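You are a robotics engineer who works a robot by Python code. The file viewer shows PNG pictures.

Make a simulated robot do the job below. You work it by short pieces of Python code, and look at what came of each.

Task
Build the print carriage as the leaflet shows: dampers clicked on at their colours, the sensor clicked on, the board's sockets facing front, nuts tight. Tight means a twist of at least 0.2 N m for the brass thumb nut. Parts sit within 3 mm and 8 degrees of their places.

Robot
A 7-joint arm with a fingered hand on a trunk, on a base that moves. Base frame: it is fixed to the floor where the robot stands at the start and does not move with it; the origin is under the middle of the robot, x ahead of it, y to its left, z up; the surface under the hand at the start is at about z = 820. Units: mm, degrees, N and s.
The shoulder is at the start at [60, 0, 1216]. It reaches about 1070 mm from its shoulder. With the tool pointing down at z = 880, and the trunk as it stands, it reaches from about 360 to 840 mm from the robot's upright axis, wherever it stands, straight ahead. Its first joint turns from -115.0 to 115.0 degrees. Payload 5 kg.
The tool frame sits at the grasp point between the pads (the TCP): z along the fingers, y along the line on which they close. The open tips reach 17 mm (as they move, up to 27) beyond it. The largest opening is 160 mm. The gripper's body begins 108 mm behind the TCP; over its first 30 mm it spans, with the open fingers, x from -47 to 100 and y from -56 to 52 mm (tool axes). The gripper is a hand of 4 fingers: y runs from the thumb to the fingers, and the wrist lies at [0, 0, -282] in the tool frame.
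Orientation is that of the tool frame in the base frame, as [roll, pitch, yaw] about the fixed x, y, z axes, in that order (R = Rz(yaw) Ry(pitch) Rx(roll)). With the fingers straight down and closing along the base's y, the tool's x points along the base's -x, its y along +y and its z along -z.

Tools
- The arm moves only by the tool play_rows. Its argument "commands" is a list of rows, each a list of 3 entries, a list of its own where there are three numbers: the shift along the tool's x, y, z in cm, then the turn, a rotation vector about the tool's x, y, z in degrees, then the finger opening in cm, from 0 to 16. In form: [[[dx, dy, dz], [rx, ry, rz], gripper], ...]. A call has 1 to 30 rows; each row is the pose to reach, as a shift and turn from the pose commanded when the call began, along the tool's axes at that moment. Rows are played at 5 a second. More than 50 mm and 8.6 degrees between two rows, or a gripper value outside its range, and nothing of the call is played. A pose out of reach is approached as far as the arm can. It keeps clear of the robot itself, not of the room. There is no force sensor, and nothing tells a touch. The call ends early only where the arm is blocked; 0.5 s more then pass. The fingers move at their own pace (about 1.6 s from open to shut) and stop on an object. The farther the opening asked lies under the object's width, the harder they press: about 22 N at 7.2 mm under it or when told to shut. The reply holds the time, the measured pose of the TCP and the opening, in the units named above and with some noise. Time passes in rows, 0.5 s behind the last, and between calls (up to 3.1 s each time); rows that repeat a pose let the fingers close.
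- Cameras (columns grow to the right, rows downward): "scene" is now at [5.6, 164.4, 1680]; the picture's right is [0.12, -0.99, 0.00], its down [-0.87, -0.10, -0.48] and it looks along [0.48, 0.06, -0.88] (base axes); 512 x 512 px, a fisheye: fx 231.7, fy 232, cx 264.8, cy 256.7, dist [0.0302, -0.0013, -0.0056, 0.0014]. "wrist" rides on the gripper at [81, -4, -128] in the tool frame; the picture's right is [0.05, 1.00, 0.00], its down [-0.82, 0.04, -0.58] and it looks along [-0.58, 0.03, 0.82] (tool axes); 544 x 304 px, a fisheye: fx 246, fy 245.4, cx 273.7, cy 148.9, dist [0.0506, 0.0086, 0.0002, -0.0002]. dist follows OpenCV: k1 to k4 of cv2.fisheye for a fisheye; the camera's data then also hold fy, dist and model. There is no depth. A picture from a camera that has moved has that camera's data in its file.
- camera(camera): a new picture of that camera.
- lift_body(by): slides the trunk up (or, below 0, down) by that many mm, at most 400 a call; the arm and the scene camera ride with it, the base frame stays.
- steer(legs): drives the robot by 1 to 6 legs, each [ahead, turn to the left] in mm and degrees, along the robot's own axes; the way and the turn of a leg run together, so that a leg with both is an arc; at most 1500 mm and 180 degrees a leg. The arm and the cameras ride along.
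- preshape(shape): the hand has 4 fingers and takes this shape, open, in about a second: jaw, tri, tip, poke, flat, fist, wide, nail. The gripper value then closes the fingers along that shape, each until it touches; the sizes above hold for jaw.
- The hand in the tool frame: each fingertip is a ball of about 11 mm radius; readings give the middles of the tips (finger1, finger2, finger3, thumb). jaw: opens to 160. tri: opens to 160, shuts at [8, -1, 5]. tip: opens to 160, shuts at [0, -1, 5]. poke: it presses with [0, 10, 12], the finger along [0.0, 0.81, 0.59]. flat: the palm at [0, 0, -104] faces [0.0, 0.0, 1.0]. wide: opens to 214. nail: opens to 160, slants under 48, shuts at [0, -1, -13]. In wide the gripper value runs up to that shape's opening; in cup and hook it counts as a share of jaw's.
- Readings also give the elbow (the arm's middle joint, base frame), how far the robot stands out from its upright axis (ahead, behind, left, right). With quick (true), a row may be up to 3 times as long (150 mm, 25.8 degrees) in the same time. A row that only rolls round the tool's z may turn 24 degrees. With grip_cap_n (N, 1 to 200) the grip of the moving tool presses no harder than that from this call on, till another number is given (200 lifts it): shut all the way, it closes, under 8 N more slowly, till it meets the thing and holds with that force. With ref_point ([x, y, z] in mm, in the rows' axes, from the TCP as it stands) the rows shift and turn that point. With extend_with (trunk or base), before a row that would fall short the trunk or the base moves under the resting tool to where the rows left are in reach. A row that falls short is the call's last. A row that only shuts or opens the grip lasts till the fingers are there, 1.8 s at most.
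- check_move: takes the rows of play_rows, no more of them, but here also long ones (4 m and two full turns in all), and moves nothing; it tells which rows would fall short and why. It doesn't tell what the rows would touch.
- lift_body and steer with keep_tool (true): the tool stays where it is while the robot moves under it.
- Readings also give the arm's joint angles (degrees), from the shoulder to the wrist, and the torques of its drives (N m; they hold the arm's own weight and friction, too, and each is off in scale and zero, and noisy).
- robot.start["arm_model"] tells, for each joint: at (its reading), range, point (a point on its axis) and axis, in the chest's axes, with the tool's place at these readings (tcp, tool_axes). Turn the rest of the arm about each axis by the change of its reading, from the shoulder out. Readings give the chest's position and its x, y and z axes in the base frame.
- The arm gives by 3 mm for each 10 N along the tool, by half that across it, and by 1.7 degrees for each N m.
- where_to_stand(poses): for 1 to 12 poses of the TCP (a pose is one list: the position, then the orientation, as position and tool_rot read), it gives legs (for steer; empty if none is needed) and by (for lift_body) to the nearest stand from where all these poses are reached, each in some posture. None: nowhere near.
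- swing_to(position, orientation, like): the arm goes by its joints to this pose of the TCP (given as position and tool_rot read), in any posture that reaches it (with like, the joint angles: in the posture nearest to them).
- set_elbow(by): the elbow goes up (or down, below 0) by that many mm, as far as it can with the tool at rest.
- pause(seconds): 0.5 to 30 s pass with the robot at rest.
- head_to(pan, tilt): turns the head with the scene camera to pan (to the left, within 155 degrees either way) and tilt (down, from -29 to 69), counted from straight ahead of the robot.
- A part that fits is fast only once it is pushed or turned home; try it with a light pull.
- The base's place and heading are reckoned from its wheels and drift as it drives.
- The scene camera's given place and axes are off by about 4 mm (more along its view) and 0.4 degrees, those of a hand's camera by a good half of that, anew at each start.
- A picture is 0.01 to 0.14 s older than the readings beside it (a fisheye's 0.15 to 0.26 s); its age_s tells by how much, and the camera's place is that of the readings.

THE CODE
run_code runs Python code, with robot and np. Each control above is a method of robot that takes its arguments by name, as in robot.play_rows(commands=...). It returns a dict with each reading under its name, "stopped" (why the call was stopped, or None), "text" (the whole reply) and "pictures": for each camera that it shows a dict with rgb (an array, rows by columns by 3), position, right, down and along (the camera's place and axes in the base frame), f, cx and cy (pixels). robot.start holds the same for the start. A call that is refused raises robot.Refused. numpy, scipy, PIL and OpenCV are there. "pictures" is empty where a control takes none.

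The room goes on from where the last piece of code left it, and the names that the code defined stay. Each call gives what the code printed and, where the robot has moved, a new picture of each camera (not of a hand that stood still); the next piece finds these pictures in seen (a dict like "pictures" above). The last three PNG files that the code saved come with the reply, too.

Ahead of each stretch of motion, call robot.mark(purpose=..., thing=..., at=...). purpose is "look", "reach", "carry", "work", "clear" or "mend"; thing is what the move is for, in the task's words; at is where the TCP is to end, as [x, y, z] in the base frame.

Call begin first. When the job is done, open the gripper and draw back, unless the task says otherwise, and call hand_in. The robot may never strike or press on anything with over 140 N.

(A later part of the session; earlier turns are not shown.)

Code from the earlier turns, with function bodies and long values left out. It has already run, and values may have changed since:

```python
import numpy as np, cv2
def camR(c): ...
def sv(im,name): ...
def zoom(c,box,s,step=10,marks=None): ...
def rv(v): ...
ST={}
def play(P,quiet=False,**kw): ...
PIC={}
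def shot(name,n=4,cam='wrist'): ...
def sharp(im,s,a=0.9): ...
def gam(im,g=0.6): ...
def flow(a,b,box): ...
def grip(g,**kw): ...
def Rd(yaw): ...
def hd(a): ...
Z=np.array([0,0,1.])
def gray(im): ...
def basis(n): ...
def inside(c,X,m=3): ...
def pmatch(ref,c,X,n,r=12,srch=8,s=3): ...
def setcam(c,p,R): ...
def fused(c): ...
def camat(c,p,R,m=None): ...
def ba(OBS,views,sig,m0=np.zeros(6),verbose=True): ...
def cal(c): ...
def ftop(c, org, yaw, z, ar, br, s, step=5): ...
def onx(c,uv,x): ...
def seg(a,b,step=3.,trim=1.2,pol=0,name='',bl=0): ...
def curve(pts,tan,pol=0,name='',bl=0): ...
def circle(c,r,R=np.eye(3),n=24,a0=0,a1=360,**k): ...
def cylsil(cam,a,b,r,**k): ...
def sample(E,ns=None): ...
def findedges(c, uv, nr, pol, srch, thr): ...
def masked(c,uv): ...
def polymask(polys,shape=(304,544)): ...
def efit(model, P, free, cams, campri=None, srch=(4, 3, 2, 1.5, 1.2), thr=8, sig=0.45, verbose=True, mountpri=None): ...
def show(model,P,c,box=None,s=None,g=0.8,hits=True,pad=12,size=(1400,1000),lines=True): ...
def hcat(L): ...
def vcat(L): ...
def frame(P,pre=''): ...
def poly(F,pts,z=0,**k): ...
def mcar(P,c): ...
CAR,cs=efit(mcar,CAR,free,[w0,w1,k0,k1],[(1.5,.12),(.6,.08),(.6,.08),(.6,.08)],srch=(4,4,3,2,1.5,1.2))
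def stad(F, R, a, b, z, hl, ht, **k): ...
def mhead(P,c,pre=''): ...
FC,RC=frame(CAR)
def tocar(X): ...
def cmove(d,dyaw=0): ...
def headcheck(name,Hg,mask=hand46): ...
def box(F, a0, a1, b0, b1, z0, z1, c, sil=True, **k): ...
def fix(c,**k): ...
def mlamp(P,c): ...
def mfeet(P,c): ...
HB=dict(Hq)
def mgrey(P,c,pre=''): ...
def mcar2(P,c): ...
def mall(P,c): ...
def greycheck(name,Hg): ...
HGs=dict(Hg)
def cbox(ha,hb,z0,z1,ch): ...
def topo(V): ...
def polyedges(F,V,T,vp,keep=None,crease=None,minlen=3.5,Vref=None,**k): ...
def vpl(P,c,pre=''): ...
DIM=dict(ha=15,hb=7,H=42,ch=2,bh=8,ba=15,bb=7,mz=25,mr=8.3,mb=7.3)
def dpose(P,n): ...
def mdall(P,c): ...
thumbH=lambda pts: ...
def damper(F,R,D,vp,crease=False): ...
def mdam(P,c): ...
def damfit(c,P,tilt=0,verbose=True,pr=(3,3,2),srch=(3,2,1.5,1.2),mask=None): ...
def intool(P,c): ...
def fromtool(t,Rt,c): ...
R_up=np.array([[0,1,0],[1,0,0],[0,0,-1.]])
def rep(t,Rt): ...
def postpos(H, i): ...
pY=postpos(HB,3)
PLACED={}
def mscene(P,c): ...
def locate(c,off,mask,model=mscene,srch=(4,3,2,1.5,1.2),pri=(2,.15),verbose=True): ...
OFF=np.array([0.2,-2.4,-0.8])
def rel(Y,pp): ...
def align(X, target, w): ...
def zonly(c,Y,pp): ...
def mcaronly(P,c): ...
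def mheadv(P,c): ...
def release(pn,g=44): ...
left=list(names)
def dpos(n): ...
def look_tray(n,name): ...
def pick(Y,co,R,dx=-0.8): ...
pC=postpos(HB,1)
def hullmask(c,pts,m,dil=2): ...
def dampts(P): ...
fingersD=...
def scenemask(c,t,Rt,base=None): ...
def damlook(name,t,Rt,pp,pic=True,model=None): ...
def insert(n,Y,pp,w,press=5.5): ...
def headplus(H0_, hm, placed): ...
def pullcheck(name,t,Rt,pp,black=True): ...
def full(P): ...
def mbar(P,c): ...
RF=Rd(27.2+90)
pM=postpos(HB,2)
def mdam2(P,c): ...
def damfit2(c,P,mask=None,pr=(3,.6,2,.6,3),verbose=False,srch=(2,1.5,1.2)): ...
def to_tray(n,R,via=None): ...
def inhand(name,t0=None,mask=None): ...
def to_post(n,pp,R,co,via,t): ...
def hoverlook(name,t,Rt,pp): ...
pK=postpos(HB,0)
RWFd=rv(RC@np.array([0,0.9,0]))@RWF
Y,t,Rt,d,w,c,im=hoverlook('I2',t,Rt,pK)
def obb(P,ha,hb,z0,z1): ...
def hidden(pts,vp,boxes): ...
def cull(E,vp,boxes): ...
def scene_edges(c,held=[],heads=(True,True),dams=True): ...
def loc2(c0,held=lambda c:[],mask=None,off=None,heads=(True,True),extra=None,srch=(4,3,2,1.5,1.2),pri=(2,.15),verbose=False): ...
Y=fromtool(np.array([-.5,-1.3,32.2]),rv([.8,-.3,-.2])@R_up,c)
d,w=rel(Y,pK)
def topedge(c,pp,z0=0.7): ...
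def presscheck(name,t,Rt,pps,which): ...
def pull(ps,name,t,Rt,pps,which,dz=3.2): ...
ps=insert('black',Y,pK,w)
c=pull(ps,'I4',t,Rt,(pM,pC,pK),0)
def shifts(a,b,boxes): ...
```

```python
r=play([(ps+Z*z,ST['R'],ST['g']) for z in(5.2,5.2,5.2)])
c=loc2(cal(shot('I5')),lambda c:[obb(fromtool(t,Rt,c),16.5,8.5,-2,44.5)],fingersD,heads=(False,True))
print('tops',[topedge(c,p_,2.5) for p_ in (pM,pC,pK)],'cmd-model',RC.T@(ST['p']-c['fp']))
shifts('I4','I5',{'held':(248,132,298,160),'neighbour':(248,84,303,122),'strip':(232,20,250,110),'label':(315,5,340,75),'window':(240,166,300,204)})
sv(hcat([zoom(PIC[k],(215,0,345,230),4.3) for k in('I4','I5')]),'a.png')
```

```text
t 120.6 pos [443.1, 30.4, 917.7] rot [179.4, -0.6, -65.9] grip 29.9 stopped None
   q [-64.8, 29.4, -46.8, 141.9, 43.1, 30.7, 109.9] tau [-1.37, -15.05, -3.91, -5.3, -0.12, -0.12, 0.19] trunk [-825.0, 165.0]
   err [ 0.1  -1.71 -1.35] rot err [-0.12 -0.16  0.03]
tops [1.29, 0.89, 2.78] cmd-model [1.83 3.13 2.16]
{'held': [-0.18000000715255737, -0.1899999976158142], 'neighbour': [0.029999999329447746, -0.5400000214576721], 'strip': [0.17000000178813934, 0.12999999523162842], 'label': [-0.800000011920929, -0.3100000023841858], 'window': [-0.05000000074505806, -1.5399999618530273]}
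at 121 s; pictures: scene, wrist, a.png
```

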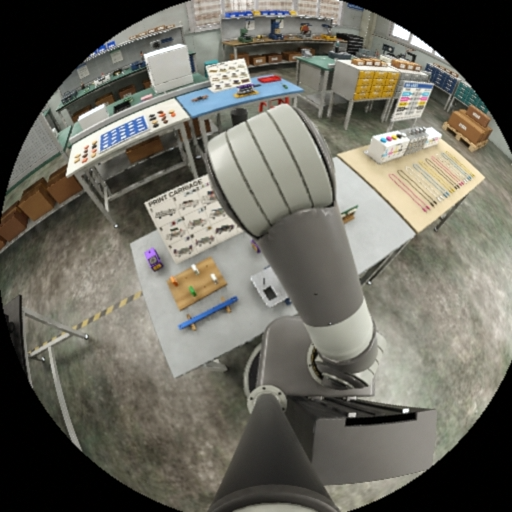

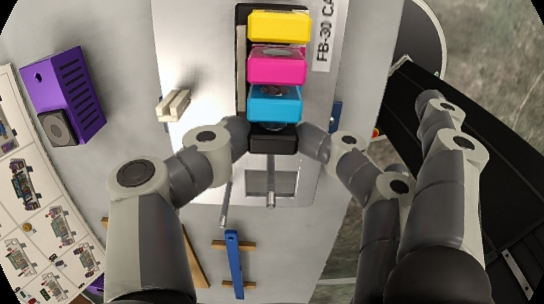

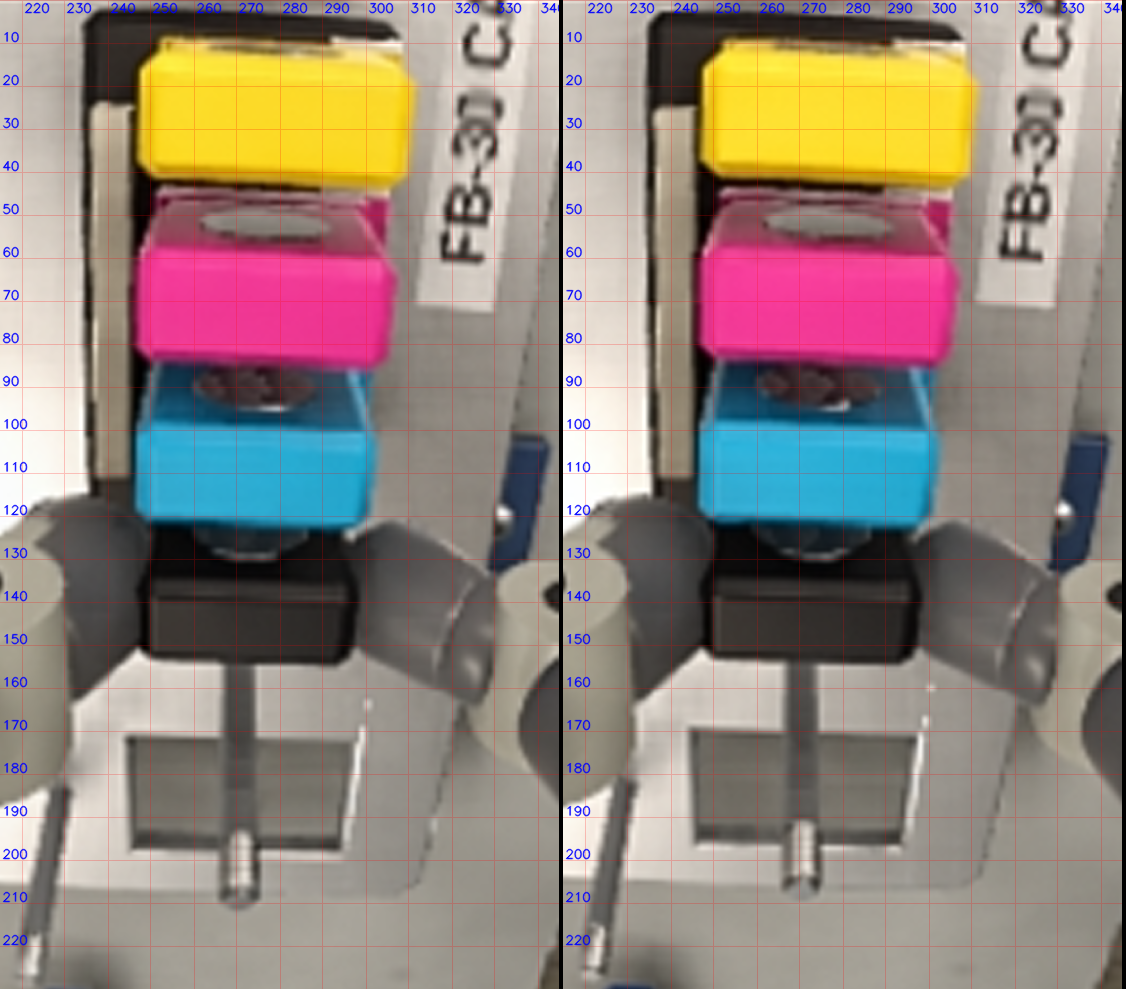

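```python
robot.mark(purpose='clear',thing='black damper',at=(ps+Z*70).tolist())
r=release(ps+Z*1.0)
PLACED['black']=dict(x=pK[0],y=pK[1],z=pK[2]+0.7,yaw=HB['yaw'])
COT=np.array([-1.3,2.5,-0.3])
r=to_tray('white1',RF); print(r['elbow'],r['fingertips'])
Yb,co=look_tray('white1','J0')
```

```text
16 every row is in reach

t 126.2 pos [480.7, 328.1, 903.3] rot [-179.9, -0.2, -62.9] grip 44.6 stopped None
   q [-92.3, 47.2, -45.2, 112.9, 37.7, 48.9, 143.9] tau [-0.29, -23.31, -6.98, -5.96, -0.03, -0.3, 0.01] trunk [-825.0, 165.0]
   err [ 0.05  0.32 -0.81] rot err [-0.13 -0.18 -0.1 ]
[199.5, 278.2, 1459.4] [[30.5, 124.0, -14.3], [0.3, 32.0, 6.4], [-30.1, 124.1, -14.6], [-0.1, -34.1, 3.8]]
white1 moved by [0.03 0.07 0.01] yaw 27.5 cmd-model [0.36 2.57 0.09] n 125 med 0.21255582082217364
at 126 s; pictures: scene, wrist, a.png
```

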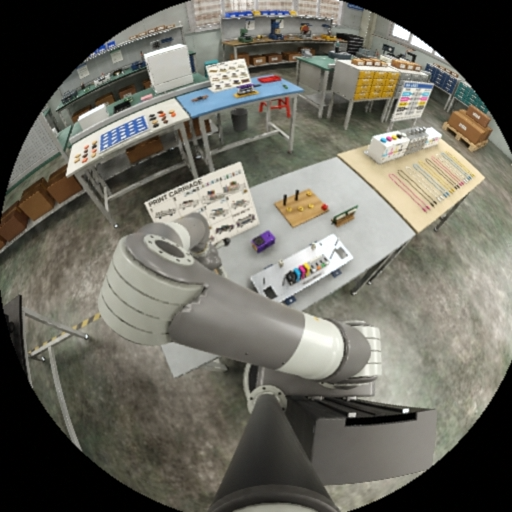

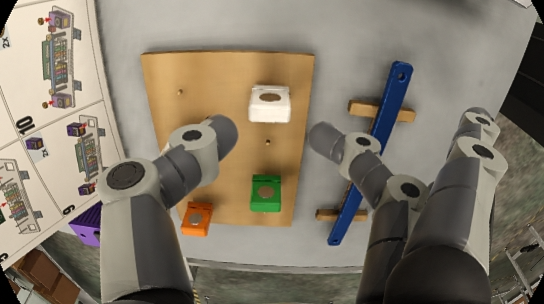

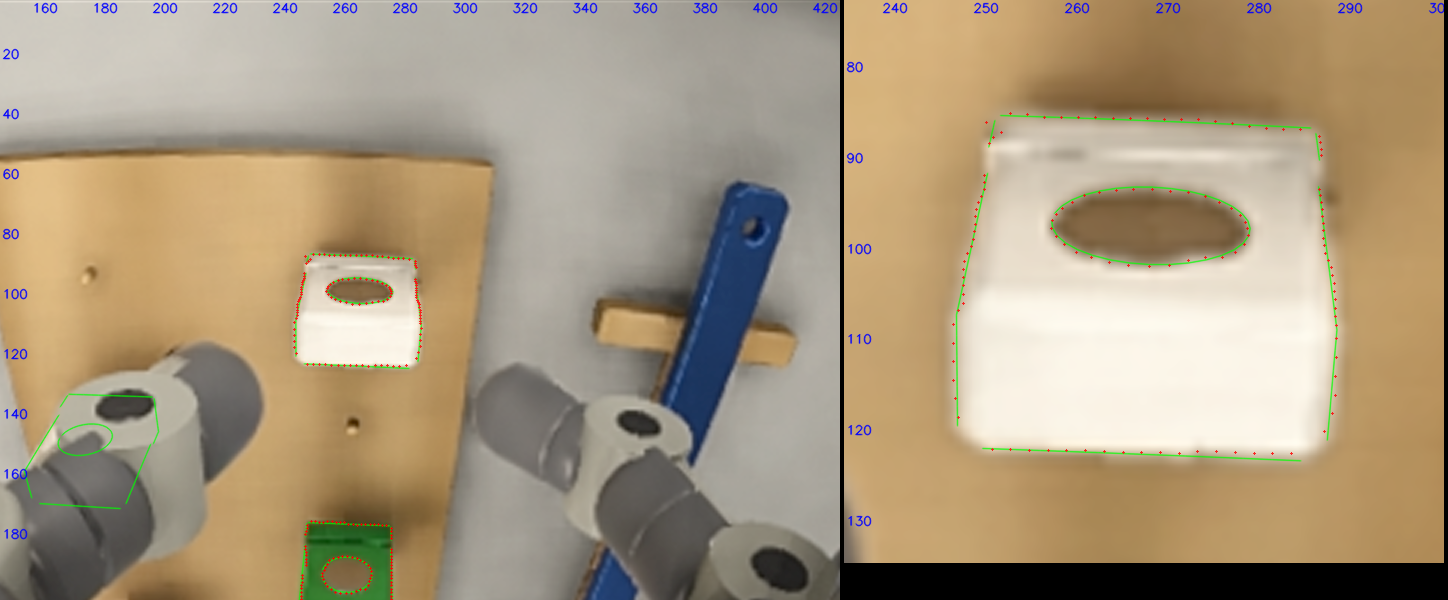

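```python
def hoverlook(name,t,Rt,pp):
    c=loc2(cal(shot(name)),lambda c:[obb(fromtool(t,Rt,c),16.5,8.5,-1,43.5)],fingersD); align.co=ST['p']-c['fp']
    m=np.zeros((304,544),np.uint8); bc=tocar(c['position'])[1]; bp=tocar(pp)[1]
    for P in PLACED.values():
        if (tocar(frame(P)[0](0,0,0))[1]-bp)*(bc-bp)>0: m=hullmask(c,dampts(P),m,1)
    Y,cc=damfit2(c,fromtool(t,Rt,c),mask=m,pr=(1,.4,1,0,1)); t2,Rt2=intool(Y,c); print(name,'cmd-model',RC.T@align.co,'n',c['n'],len(efit.e)); rep(t2,Rt2); d,w=rel(Y,pp)
    return Y,t2,Rt2,d,w,c,hcat([show(lambda P,cc:cc['E'],CAR,c,box=(190,0,400,280),s=3),show(mdam2,Y,cc,box=(225,80,320,180),s=8)])
r=pick(Yb,0.7*co+0.3*COT,RF,dx=0); left.remove('white1')
t,Rt,im1=inhand('J1')
pG=[postpos(HGs,i) for i in range(4)]
r=to_post('white1',pG[0],RWFd,RC@np.array([1.6,3.2,0.5]),[],t)
Y,t,Rt,d,w,c,im=hoverlook('J2',t,Rt,pG[0]); sv(im,'a.png'); sv(im1,'b.png')
```

```text
t 129.3 pos [483.5, 326.9, 866.5] rot [-179.9, -0.2, -62.9] grip 30.6 stopped None
   q [-89.5, 51.0, -41.6, 111.9, 42.6, 45.5, 142.0] tau [-0.34, -23.56, -7.93, -5.61, -0.08, -0.16, 0.06] trunk [-825.0, 165.0]
   err [ 1.66 -1.    0.1 ] rot err [-0.13 -0.18 -0.1 ]
   in tool: bottom [-0.18 -1.43 32.03] turn (tool axes) [ 0.71  0.25 -0.15]
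   in tool: bottom [-0.05 -1.37 31.73] turn (tool axes) [ 0.57  0.26 -0.15]
20 every row is in reach

t 133.6 pos [483.8, -59.2, 926.8] rot [179.4, 0.0, -65.8] grip 30.3 stopped None
   q [-48.7, 31.9, -47.7, 135.4, 38.2, 36.7, 96.8] tau [-0.22, -16.79, -4.02, -4.95, -0.22, -0.33, -0.05] trunk [-825.0, 165.0]
   err [ 0.6  -0.61 -0.61] rot err [ 0.12 -0.27  0.03]
J2 cmd-model [1.84 3.49 0.54] n 485 158
   in tool: bottom [ 0.08 -1.61 31.7 ] turn (tool axes) [ 0.83  0.26 -0.21]
   bottom - post foot (a,b,z) [ 0.1  -0.26 13.99] turn [ 0.02 -0.12  0.46]
at 134 s; pictures: scene, wrist, a.png, b.png
```

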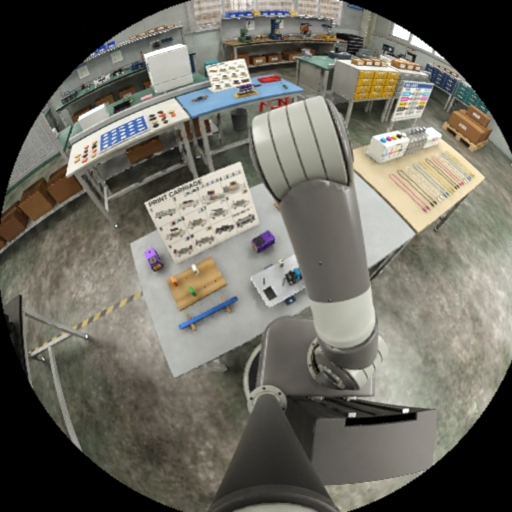

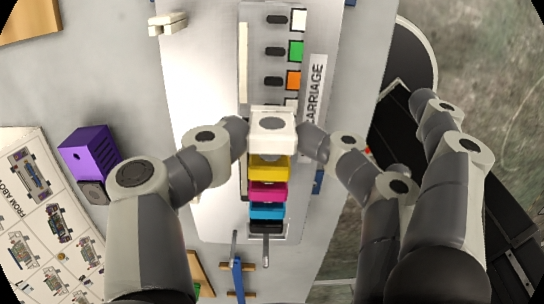

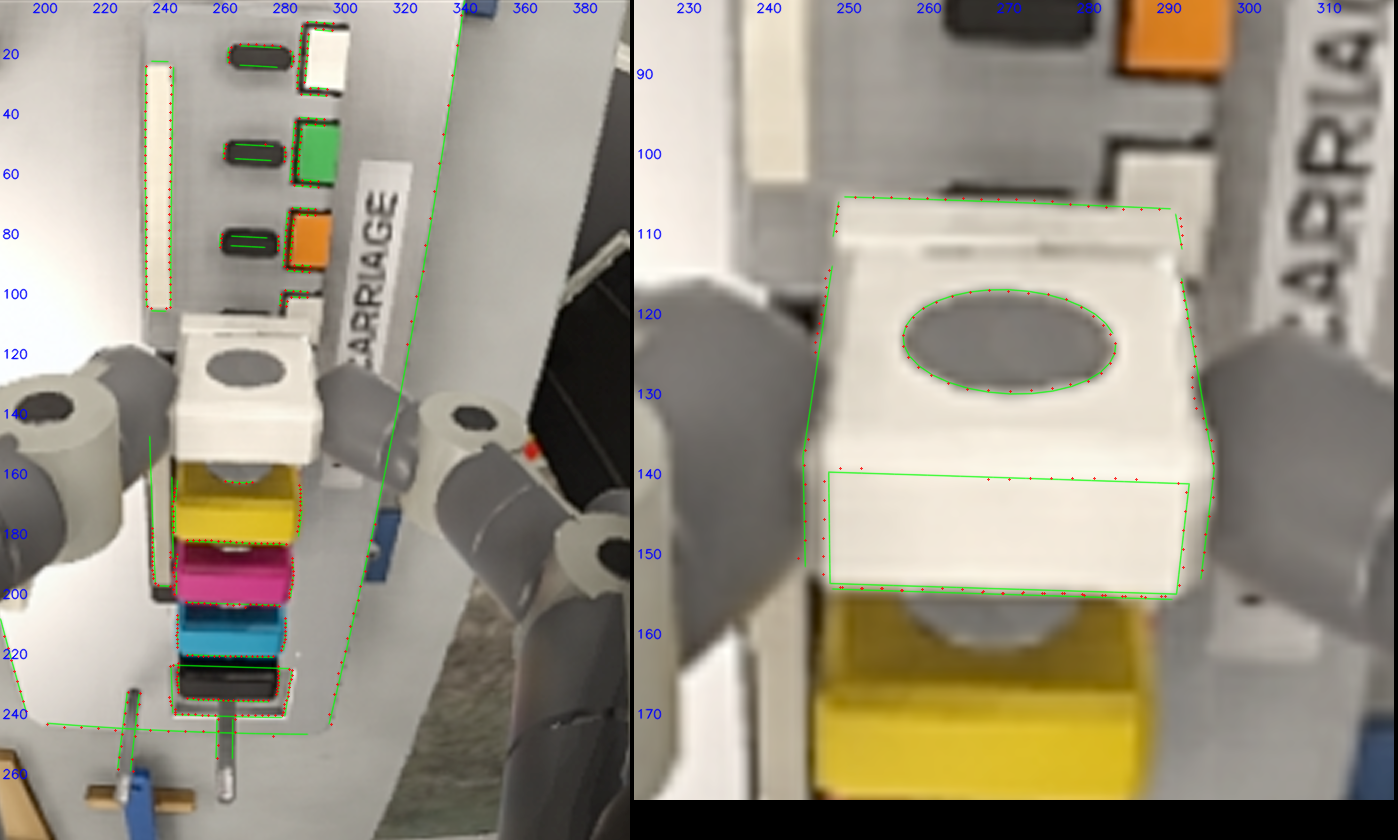

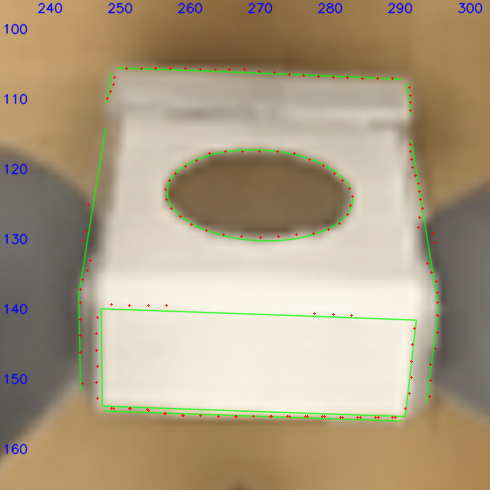

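```python
def mgrey(P,c,pre=''):
    F,R=frame(P,pre); E=[]; vb=(R.T@(c.get('vp',c['position'])-F(0,0,0)))[1]
    for i in(-1.5,-.5,.5,1.5):
        b=i*22
        for w,fa,pol,bl in[(8.3,-12.95,-1,1),(P['iw'],P['ia'],1,-1)]:
            E+=[seg(F(-21,b-w,.3),F(fa,b-w,.3),1.5,name='fr',pol=pol,bl=bl),seg(F(fa,b-w,.3),F(fa,b+w,.3),1.5,name='fr',pol=pol,bl=bl),seg(F(fa,b+w,.3),F(-21,b+w,.3),1.5,name='fr',pol=pol,bl=bl)]
        E+=[seg(F(-4.15-7,b+2,3.5),F(-4.15-7,b-2,3.5),1,trim=.3,name='pe',pol=-1,bl=1),seg(F(2.85,b-2,3.5),F(2.85,b+2,3.5),1,trim=.3,name='pe',pol=-1,bl=1)]
        z1,z2=(7.05,0) if vb>b else (0,7.05)
        E+=[seg(F(-8.5,b-2.5,z1),F(0.5,b-2.5,z1),1.5,trim=.3,name='pe',pol=-1,bl=1),seg(F(0.5,b+2.5,z2),F(-8.5,b+2.5,z2),1.5,trim=.3,name='pe',pol=-1,bl=1)]
    E+=poly(F,[(14.75,-31),(20.9,-31),(20.9,31),(14.75,31)],2.5,step=2,name='strip',pol=1,bl=-1)
    return E
ps=insert('white1',Y,pG[0],w)
c=presscheck('J3',t,Rt,(pG[0],pY,pM),1)
```

```text
t 135.2 pos [484.8, -58.4, 914.7] rot [179.2, -0.3, -66.2] grip 30.4 stopped None
   q [-47.0, 33.7, -45.3, 135.2, 41.4, 34.9, 95.6] tau [-0.42, -11.67, -2.2, -2.98, 0.04, -0.49, 0.05] trunk [-825.0, 165.0]
   err [ 1.75 -0.05  5.78] rot err [-0.17 -0.31 -0.09]
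J3 pressed: tops [1.21, 0.69, 0.75] cmd-model [ 1.48  3.59 -4.57] n 537
at 135 s; pictures: scene, wrist
```

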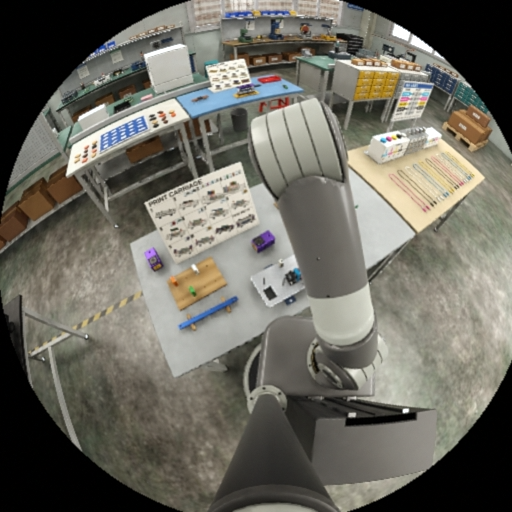

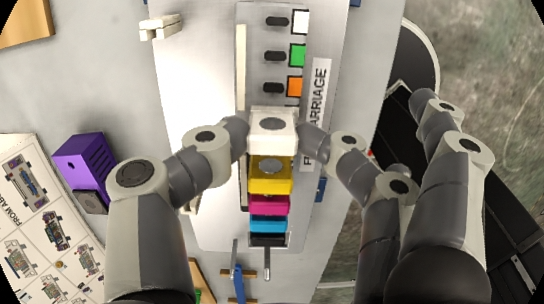

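```python
c=pull(ps,'J4',t,Rt,(pG[0],pY,pM),1,dz=4)
Hn,_=efit(mgrey,HGs,dict(x=.3,y=.3,z=2,yaw=.3,rx=1.5,ry=1.5),[fix(c,mask=scenemask(cal(PIC['J4']),t,Rt))],verbose=False)
print('grey head rise at post',frame(Hn)[0](-4,33,0)[2]-pG[0][2],Hn['rx'],Hn['ry'])
shifts('J3','J4',{'held':(248,116,298,160),'neighbour':(258,70,306,103),'yellow':(248,162,295,197),'clip':(136,10,184,44)})
sv(hcat([zoom(PIC[k],(215,0,345,230),4.3) for k in('J3','J4')]),'a.png')
```

```text
t 136.3 pos [484.6, -58.7, 918.7] rot [179.1, -0.2, -66.2] grip 30.4 stopped None
   q [-47.8, 33.2, -46.2, 135.2, 40.2, 35.6, 96.4] tau [-0.6, -16.62, -5.14, -5.66, -0.08, -0.07, 0.16] trunk [-825.0, 165.0]
   err [ 1.55 -0.35  0.28] rot err [-0.12 -0.18 -0.09]
J4 pulled: tops [3.23, 0.6, 0.76] cmd-model [1.69 3.57 2.11] n 319
grey head rise at post 1.6174511575778752 -0.5157406667511402 0.4648604691930037
{'held': [-0.3400000035762787, -0.8799999952316284], 'neighbour': [-0.27000001072883606, -0.25999999046325684], 'yellow': [0.1899999976158142, -2.7200000286102295], 'clip': [1.7699999809265137, -0.3799999952316284]}
at 136 s; pictures: scene, wrist, a.png
```

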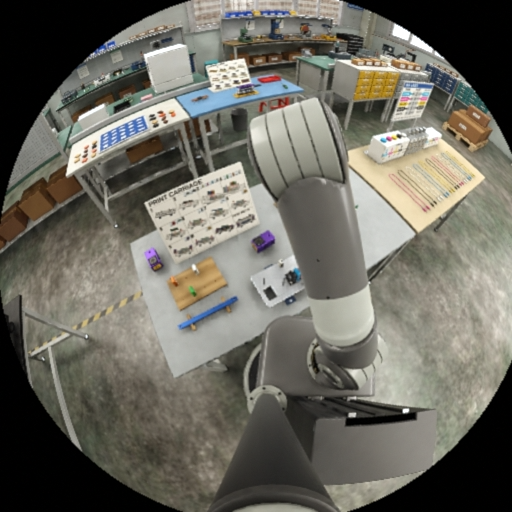

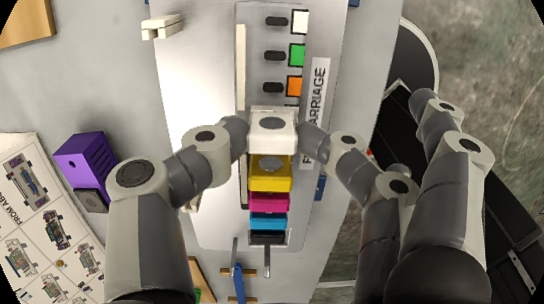

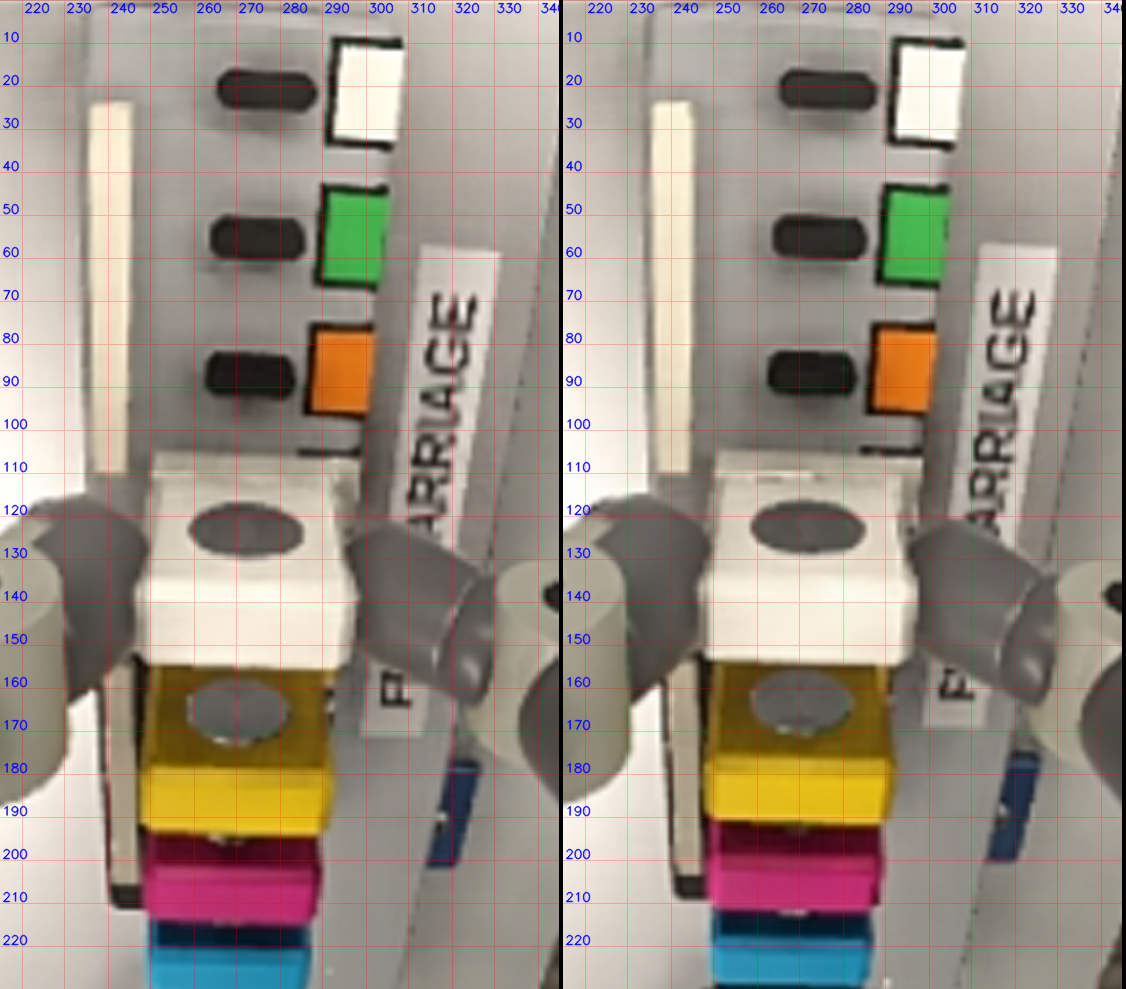

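```python
def done(n,pp,ps):
    robot.mark(purpose='clear',thing=n.rstrip('12')+' damper',at=(ps+Z*70).tolist())
    release(ps+Z*0.0); PLACED[n]=dict(x=pp[0],y=pp[1],z=pp[2]+0.7,yaw=24.15)
done('white1',pG[0],ps)
COT=np.array([-1.0,2.6,0])
r=to_tray('orange',RF,[([470,220,988],RF,44,None,80)]); print(r['elbow'],r['fingertips'])
Yb,co=look_tray('orange','M0')
```

```text
23 every row is in reach

t 143.2 pos [484.3, 497.9, 903.3] rot [-180.0, 0.2, -63.0] grip 44.3 stopped None
   q [-95.4, 60.0, -45.1, 85.0, 30.5, 65.1, 159.7] tau [-0.22, -28.39, -9.01, -7.23, -0.11, -0.18, 0.0] trunk [-825.0, 165.0]
   err [ 0.72  0.23 -1.11] rot err [ 0.18  0.09 -0.2 ]
[186.4, 329.2, 1384.8] [[30.1, 123.8, -14.0], [0.2, 31.6, 6.0], [-30.2, 122.0, -12.3], [-0.4, -34.4, 3.9]]
orange moved by [-0.01  0.02 -0.01] yaw 27.2 cmd-model [-0.33  1.28  1.15] n 125 med 0.16047208629901624
at 143 s; pictures: scene, wrist, a.png
```

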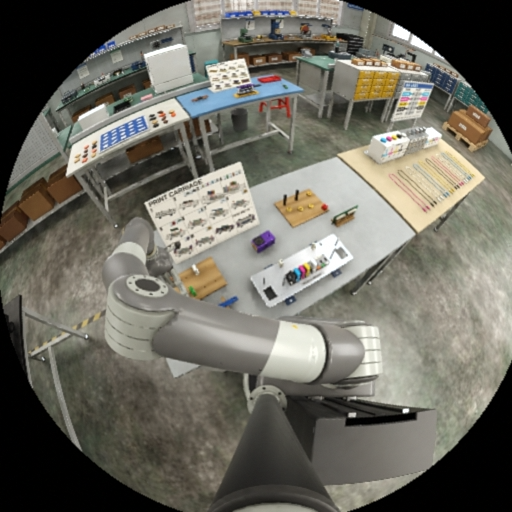

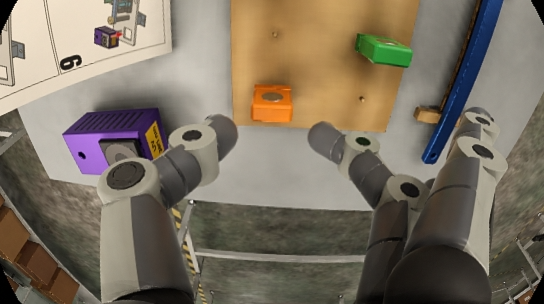

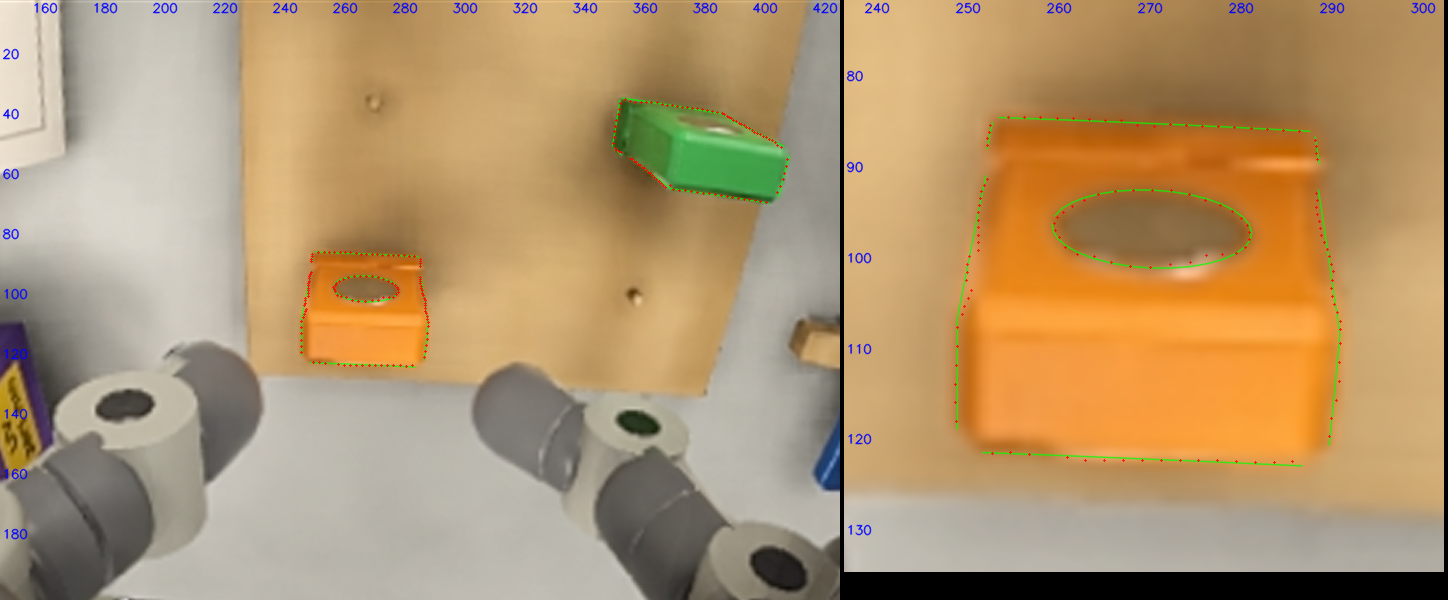

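```python
r=pick(Yb,0.7*co+0.3*COT,RF,dx=-0.8); left.remove('orange')
t,Rt,im1=inhand('M1',np.array([0.8,-1.7,32]))
r=to_post('orange',pG[1],RWFd,RC@np.array([1.8,3.5,0.5]),[([470,220,997],RWFd,None,None,80)],t)
Y,t,Rt,d,w,c,im=hoverlook('M2',t,Rt,pG[1]); sv(im,'a.png')
```

```text
t 146.6 pos [484.5, 496.1, 867.8] rot [-180.0, 0.2, -63.0] grip 27.8 stopped None
   q [-94.3, 63.2, -43.2, 84.4, 33.6, 61.9, 159.6] tau [-0.36, -28.7, -8.7, -7.15, -0.16, -0.28, 0.09] trunk [-825.0, 165.0]
   err [ 0.83 -1.38  0.6 ] rot err [ 0.18  0.09 -0.2 ]
   in tool: bottom [-0.33 -1.62 33.22] turn (tool axes) [1.26 0.57 0.1 ]
   in tool: bottom [-0.16 -1.55 32.72] turn (tool axes) [1.08 0.27 0.07]
26 every row is in reach

t 152.1 pos [492.0, -79.3, 927.4] rot [179.1, 0.3, -65.8] grip 27.1 stopped None
   q [-45.3, 32.9, -47.3, 133.2, 36.7, 38.2, 94.9] tau [0.17, -17.26, -4.97, -5.37, -0.12, -0.3, 0.05] trunk [-825.0, 165.0]
   err [-0.15 -0.82 -0.99] rot err [0.27 0.12 0.03]
M2 cmd-model [1.75 3.42 1.04] n 513 149
   in tool: bottom [ 0.24 -1.72 32.65] turn (tool axes) [ 1.79  1.19 -0.21]
   bottom - post foot (a,b,z) [ 0.18 -0.06 13.52] turn [-0.75 -0.81  0.41]
at 152 s; pictures: scene, wrist, a.png
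```

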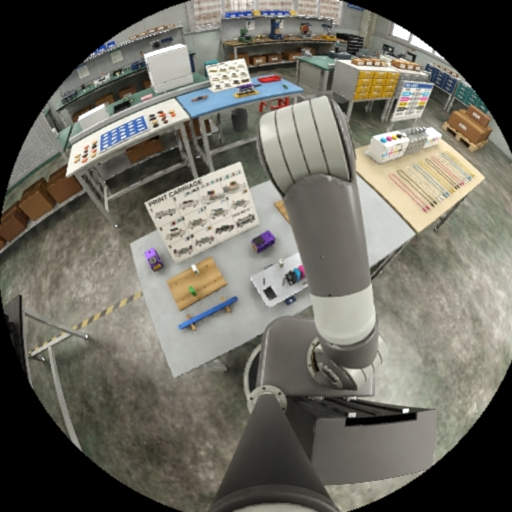

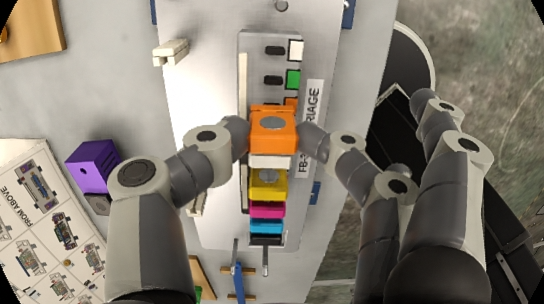

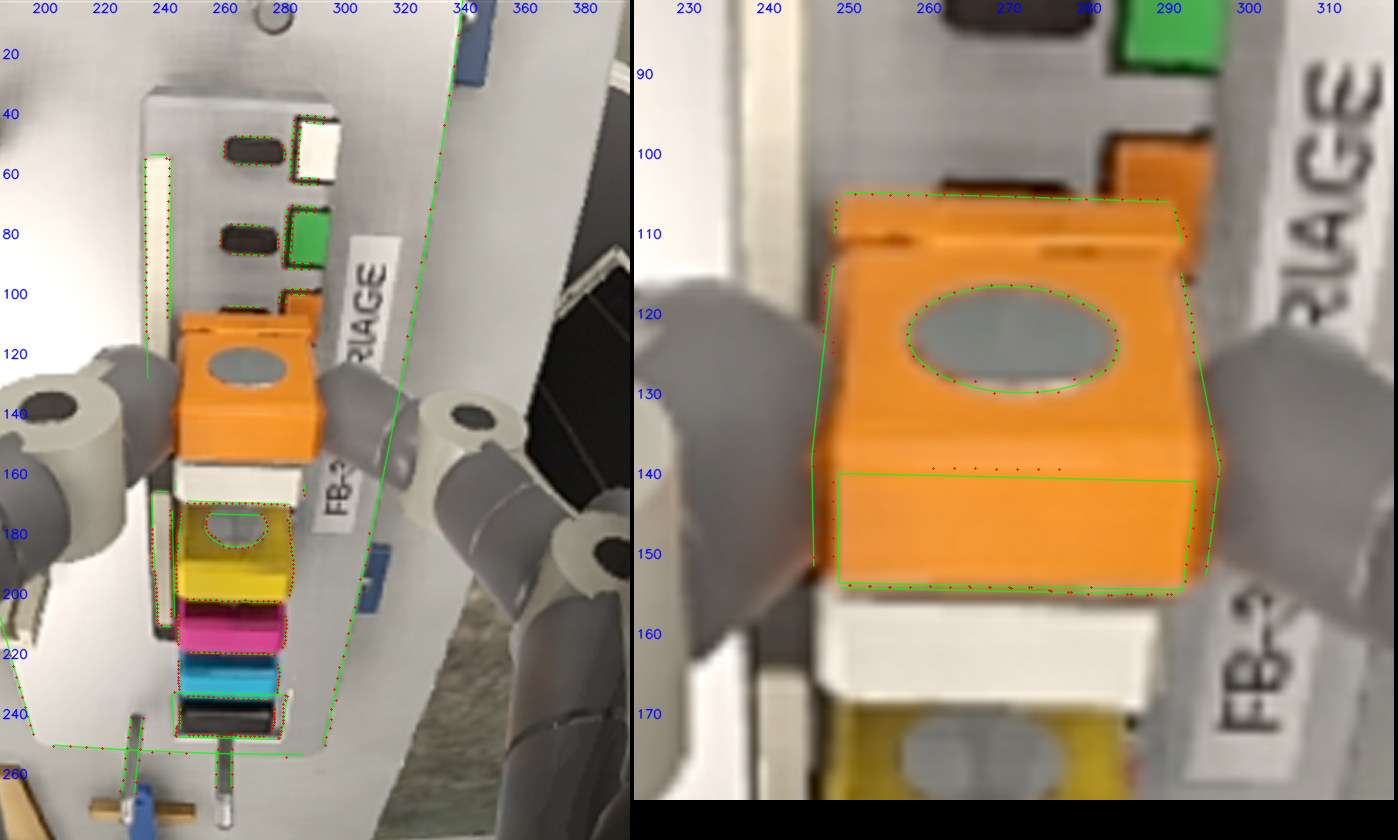

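```python
def press_and_pull(n,tag,Y,t,Rt,pp,w,nb):
    ps=insert(n,Y,pp,np.array(w)*[.6,.8,.8])
    c=presscheck(tag+'3',t,Rt,(pp,nb,pY),1); h=topedge(c,pp)
    if h>2.3: print('NOT DOWN'); return ps
    c=pull(ps,tag+'4',t,Rt,(pp,nb,pY),1,dz=3.8)
    sv(hcat([zoom(PIC[k],(215,0,345,230),4.3) for k in(tag+'3',tag+'4')]),'a.png')
    return ps
ps=press_and_pull('orange','M',Y,t,Rt,pG[1],w,pG[0])
```

```text
t 153.8 pos [493.4, -79.8, 915.1] rot [178.8, 0.4, -66.3] grip 28.5 stopped None
   q [-43.4, 34.9, -45.1, 132.6, 39.2, 37.4, 93.8] tau [-0.76, -13.66, -3.41, -3.72, -0.15, -0.39, 0.19] trunk [-825.0, 165.0]
   err [ 1.03 -1.3   4.71] rot err [ 0.22 -0.28 -0.28]
M3 pressed: tops [1.01, 1.07, 0.68] cmd-model [ 1.68  3.46 -3.37] n 497
t 154.8 pos [492.4, -79.0, 920.3] rot [178.8, 0.4, -66.2] grip 28.3 stopped None
   q [-44.2, 34.3, -46.1, 132.8, 38.0, 38.0, 94.5] tau [-1.35, -16.75, -5.25, -5.09, -0.29, -0.11, 0.21] trunk [-825.0, 165.0]
   err [ 0.03 -0.5   0.61] rot err [ 0.22 -0.28 -0.18]
M4 pulled: tops [4.71, 4.44, 0.8] cmd-model [2.52 3.29 1.7 ] n 331
at 155 s; pictures: scene, wrist, a.png
```

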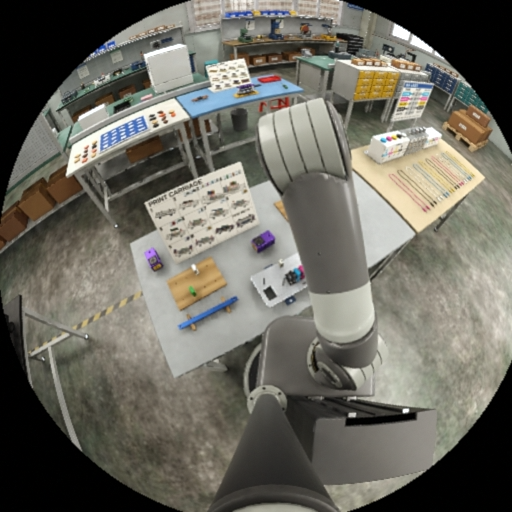

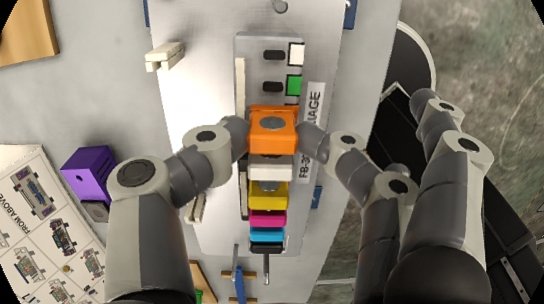

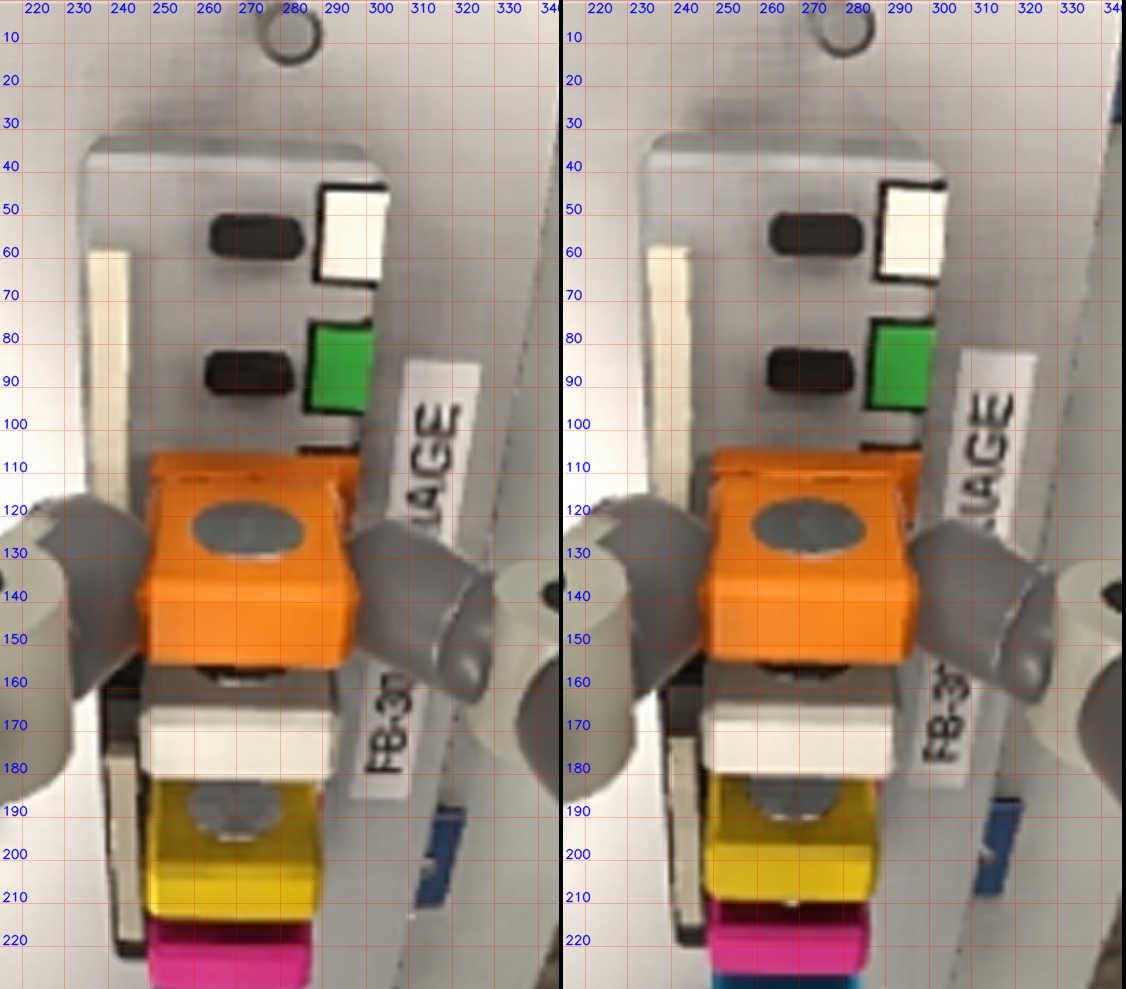

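```python
done('orange',pG[1],ps-Z*1.0)
r=to_tray('green',RF,[([460,220,988],RF,44,None,80)]); print(r['elbow'],r['fingertips'])
Yb,co=look_tray('green','N0')
```

```text
22 every row is in reach

t 161.4 pos [435.9, 415.6, 903.3] rot [-180.0, -0.2, -62.9] grip 42.6 stopped None
   q [-100.6, 50.6, -45.1, 105.4, 35.2, 53.5, 155.7] tau [-0.36, -23.46, -7.8, -6.41, -0.05, -0.28, 0.14] trunk [-825.0, 165.0]
   err [ 0.44 -1.32 -1.11] rot err [-0.18 -0.09 -0.1 ]
[155.7, 302.2, 1441.8] [[29.7, 123.3, -14.3], [0.7, 32.4, 6.3], [-30.1, 123.7, -14.1], [0.1, -35.2, 4.2]]
green moved by [-0.07  0.02 -0.16] yaw 27.1 cmd-model [-1.04  2.12  0.32] n 125 med 0.12980618448171985
at 161 s; pictures: scene, wrist, a.png
```

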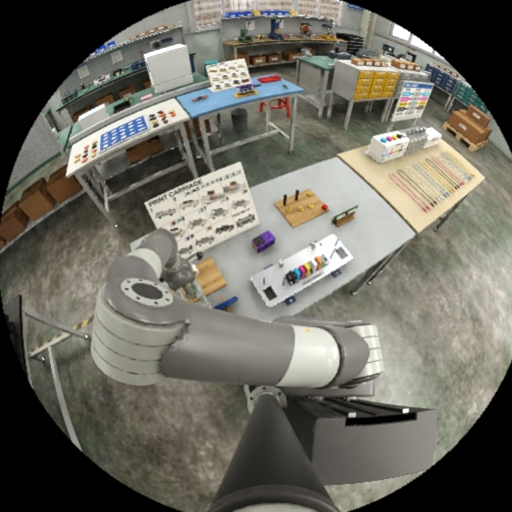

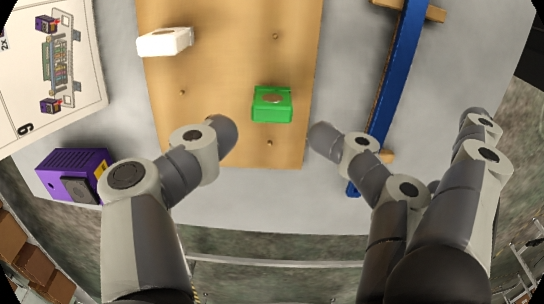

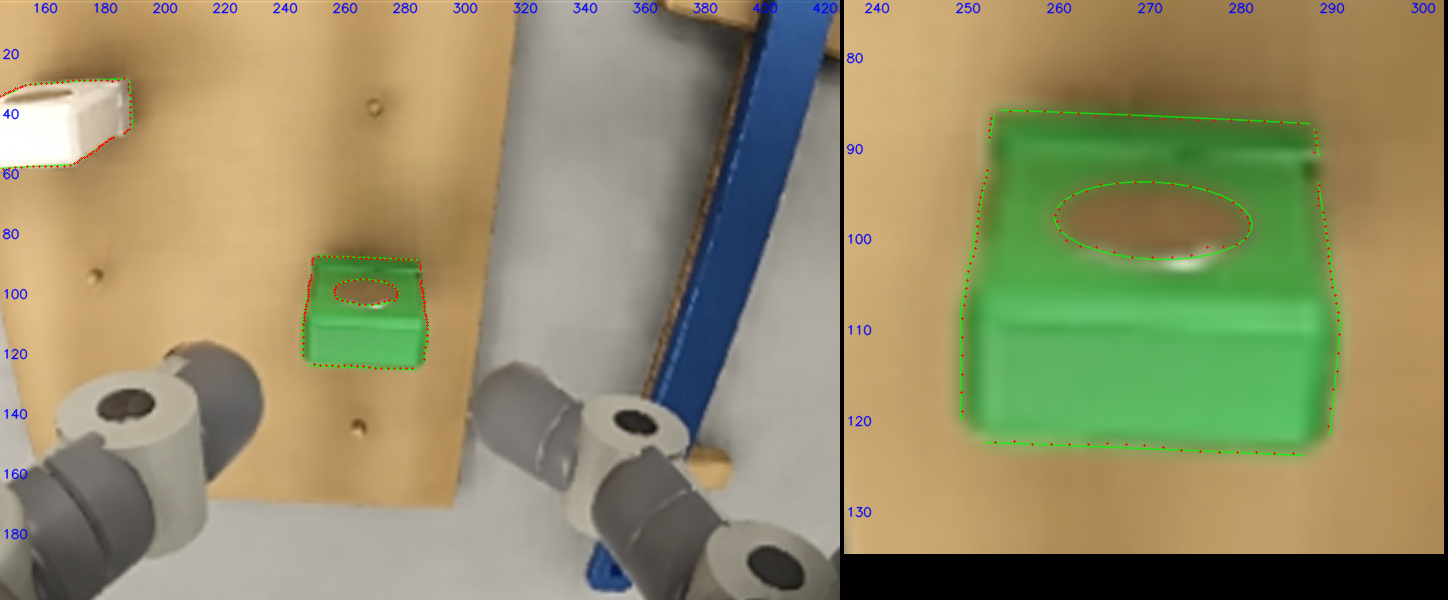

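```python
r=pick(Yb,0.7*co+0.3*COT,RF,dx=0); left.remove('green')
t,Rt,im1=inhand('N1',np.array([0.,-1.7,32]))
r=to_post('green',pG[2],RWFd,RC@np.array([1.8,3.5,0.7]),[([460,200,997],RWFd,None,None,80)],t)
Y,t,Rt,d,w,c,im=hoverlook('N2',t,Rt,pG[2]); sv(im,'a.png')
```

```text
t 164.6 pos [437.3, 415.4, 866.3] rot [-179.9, -0.2, -62.9] grip 28.7 stopped None
   q [-98.5, 54.3, -42.2, 104.7, 39.5, 50.1, 154.5] tau [-0.21, -24.83, -8.44, -6.03, -0.22, -0.16, 0.1] trunk [-825.0, 165.0]
   err [ 1.94 -1.2  -0.18] rot err [-0.13 -0.18 -0.1 ]
   in tool: bottom [-0.84 -1.   33.68] turn (tool axes) [ 1.14  0.02 -0.11]
   in tool: bottom [-0.73 -0.98 33.36] turn (tool axes) [ 1.05 -0.1  -0.02]
24 every row is in reach

t 169.7 pos [503.1, -100.2, 927.8] rot [179.2, -0.2, -65.7] grip 28.2 stopped None
   q [-42.1, 33.8, -47.0, 131.2, 35.9, 39.1, 93.0] tau [-0.87, -17.07, -5.4, -5.38, -0.08, -0.29, 0.05] trunk [-825.0, 165.0]
   err [ 1.19 -1.36 -1.43] rot err [-0.14 -0.17  0.13]
N2 cmd-model [1.65 2.67 1.34] n 495 158
   in tool: bottom [-0.26 -1.55 33.16] turn (tool axes) [ 1.09  0.54 -0.18]
   bottom - post foot (a,b,z) [ 0.72  0.44 13.55] turn [-0.4  -0.19  0.37]
at 170 s; pictures: scene, wrist, a.png
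```

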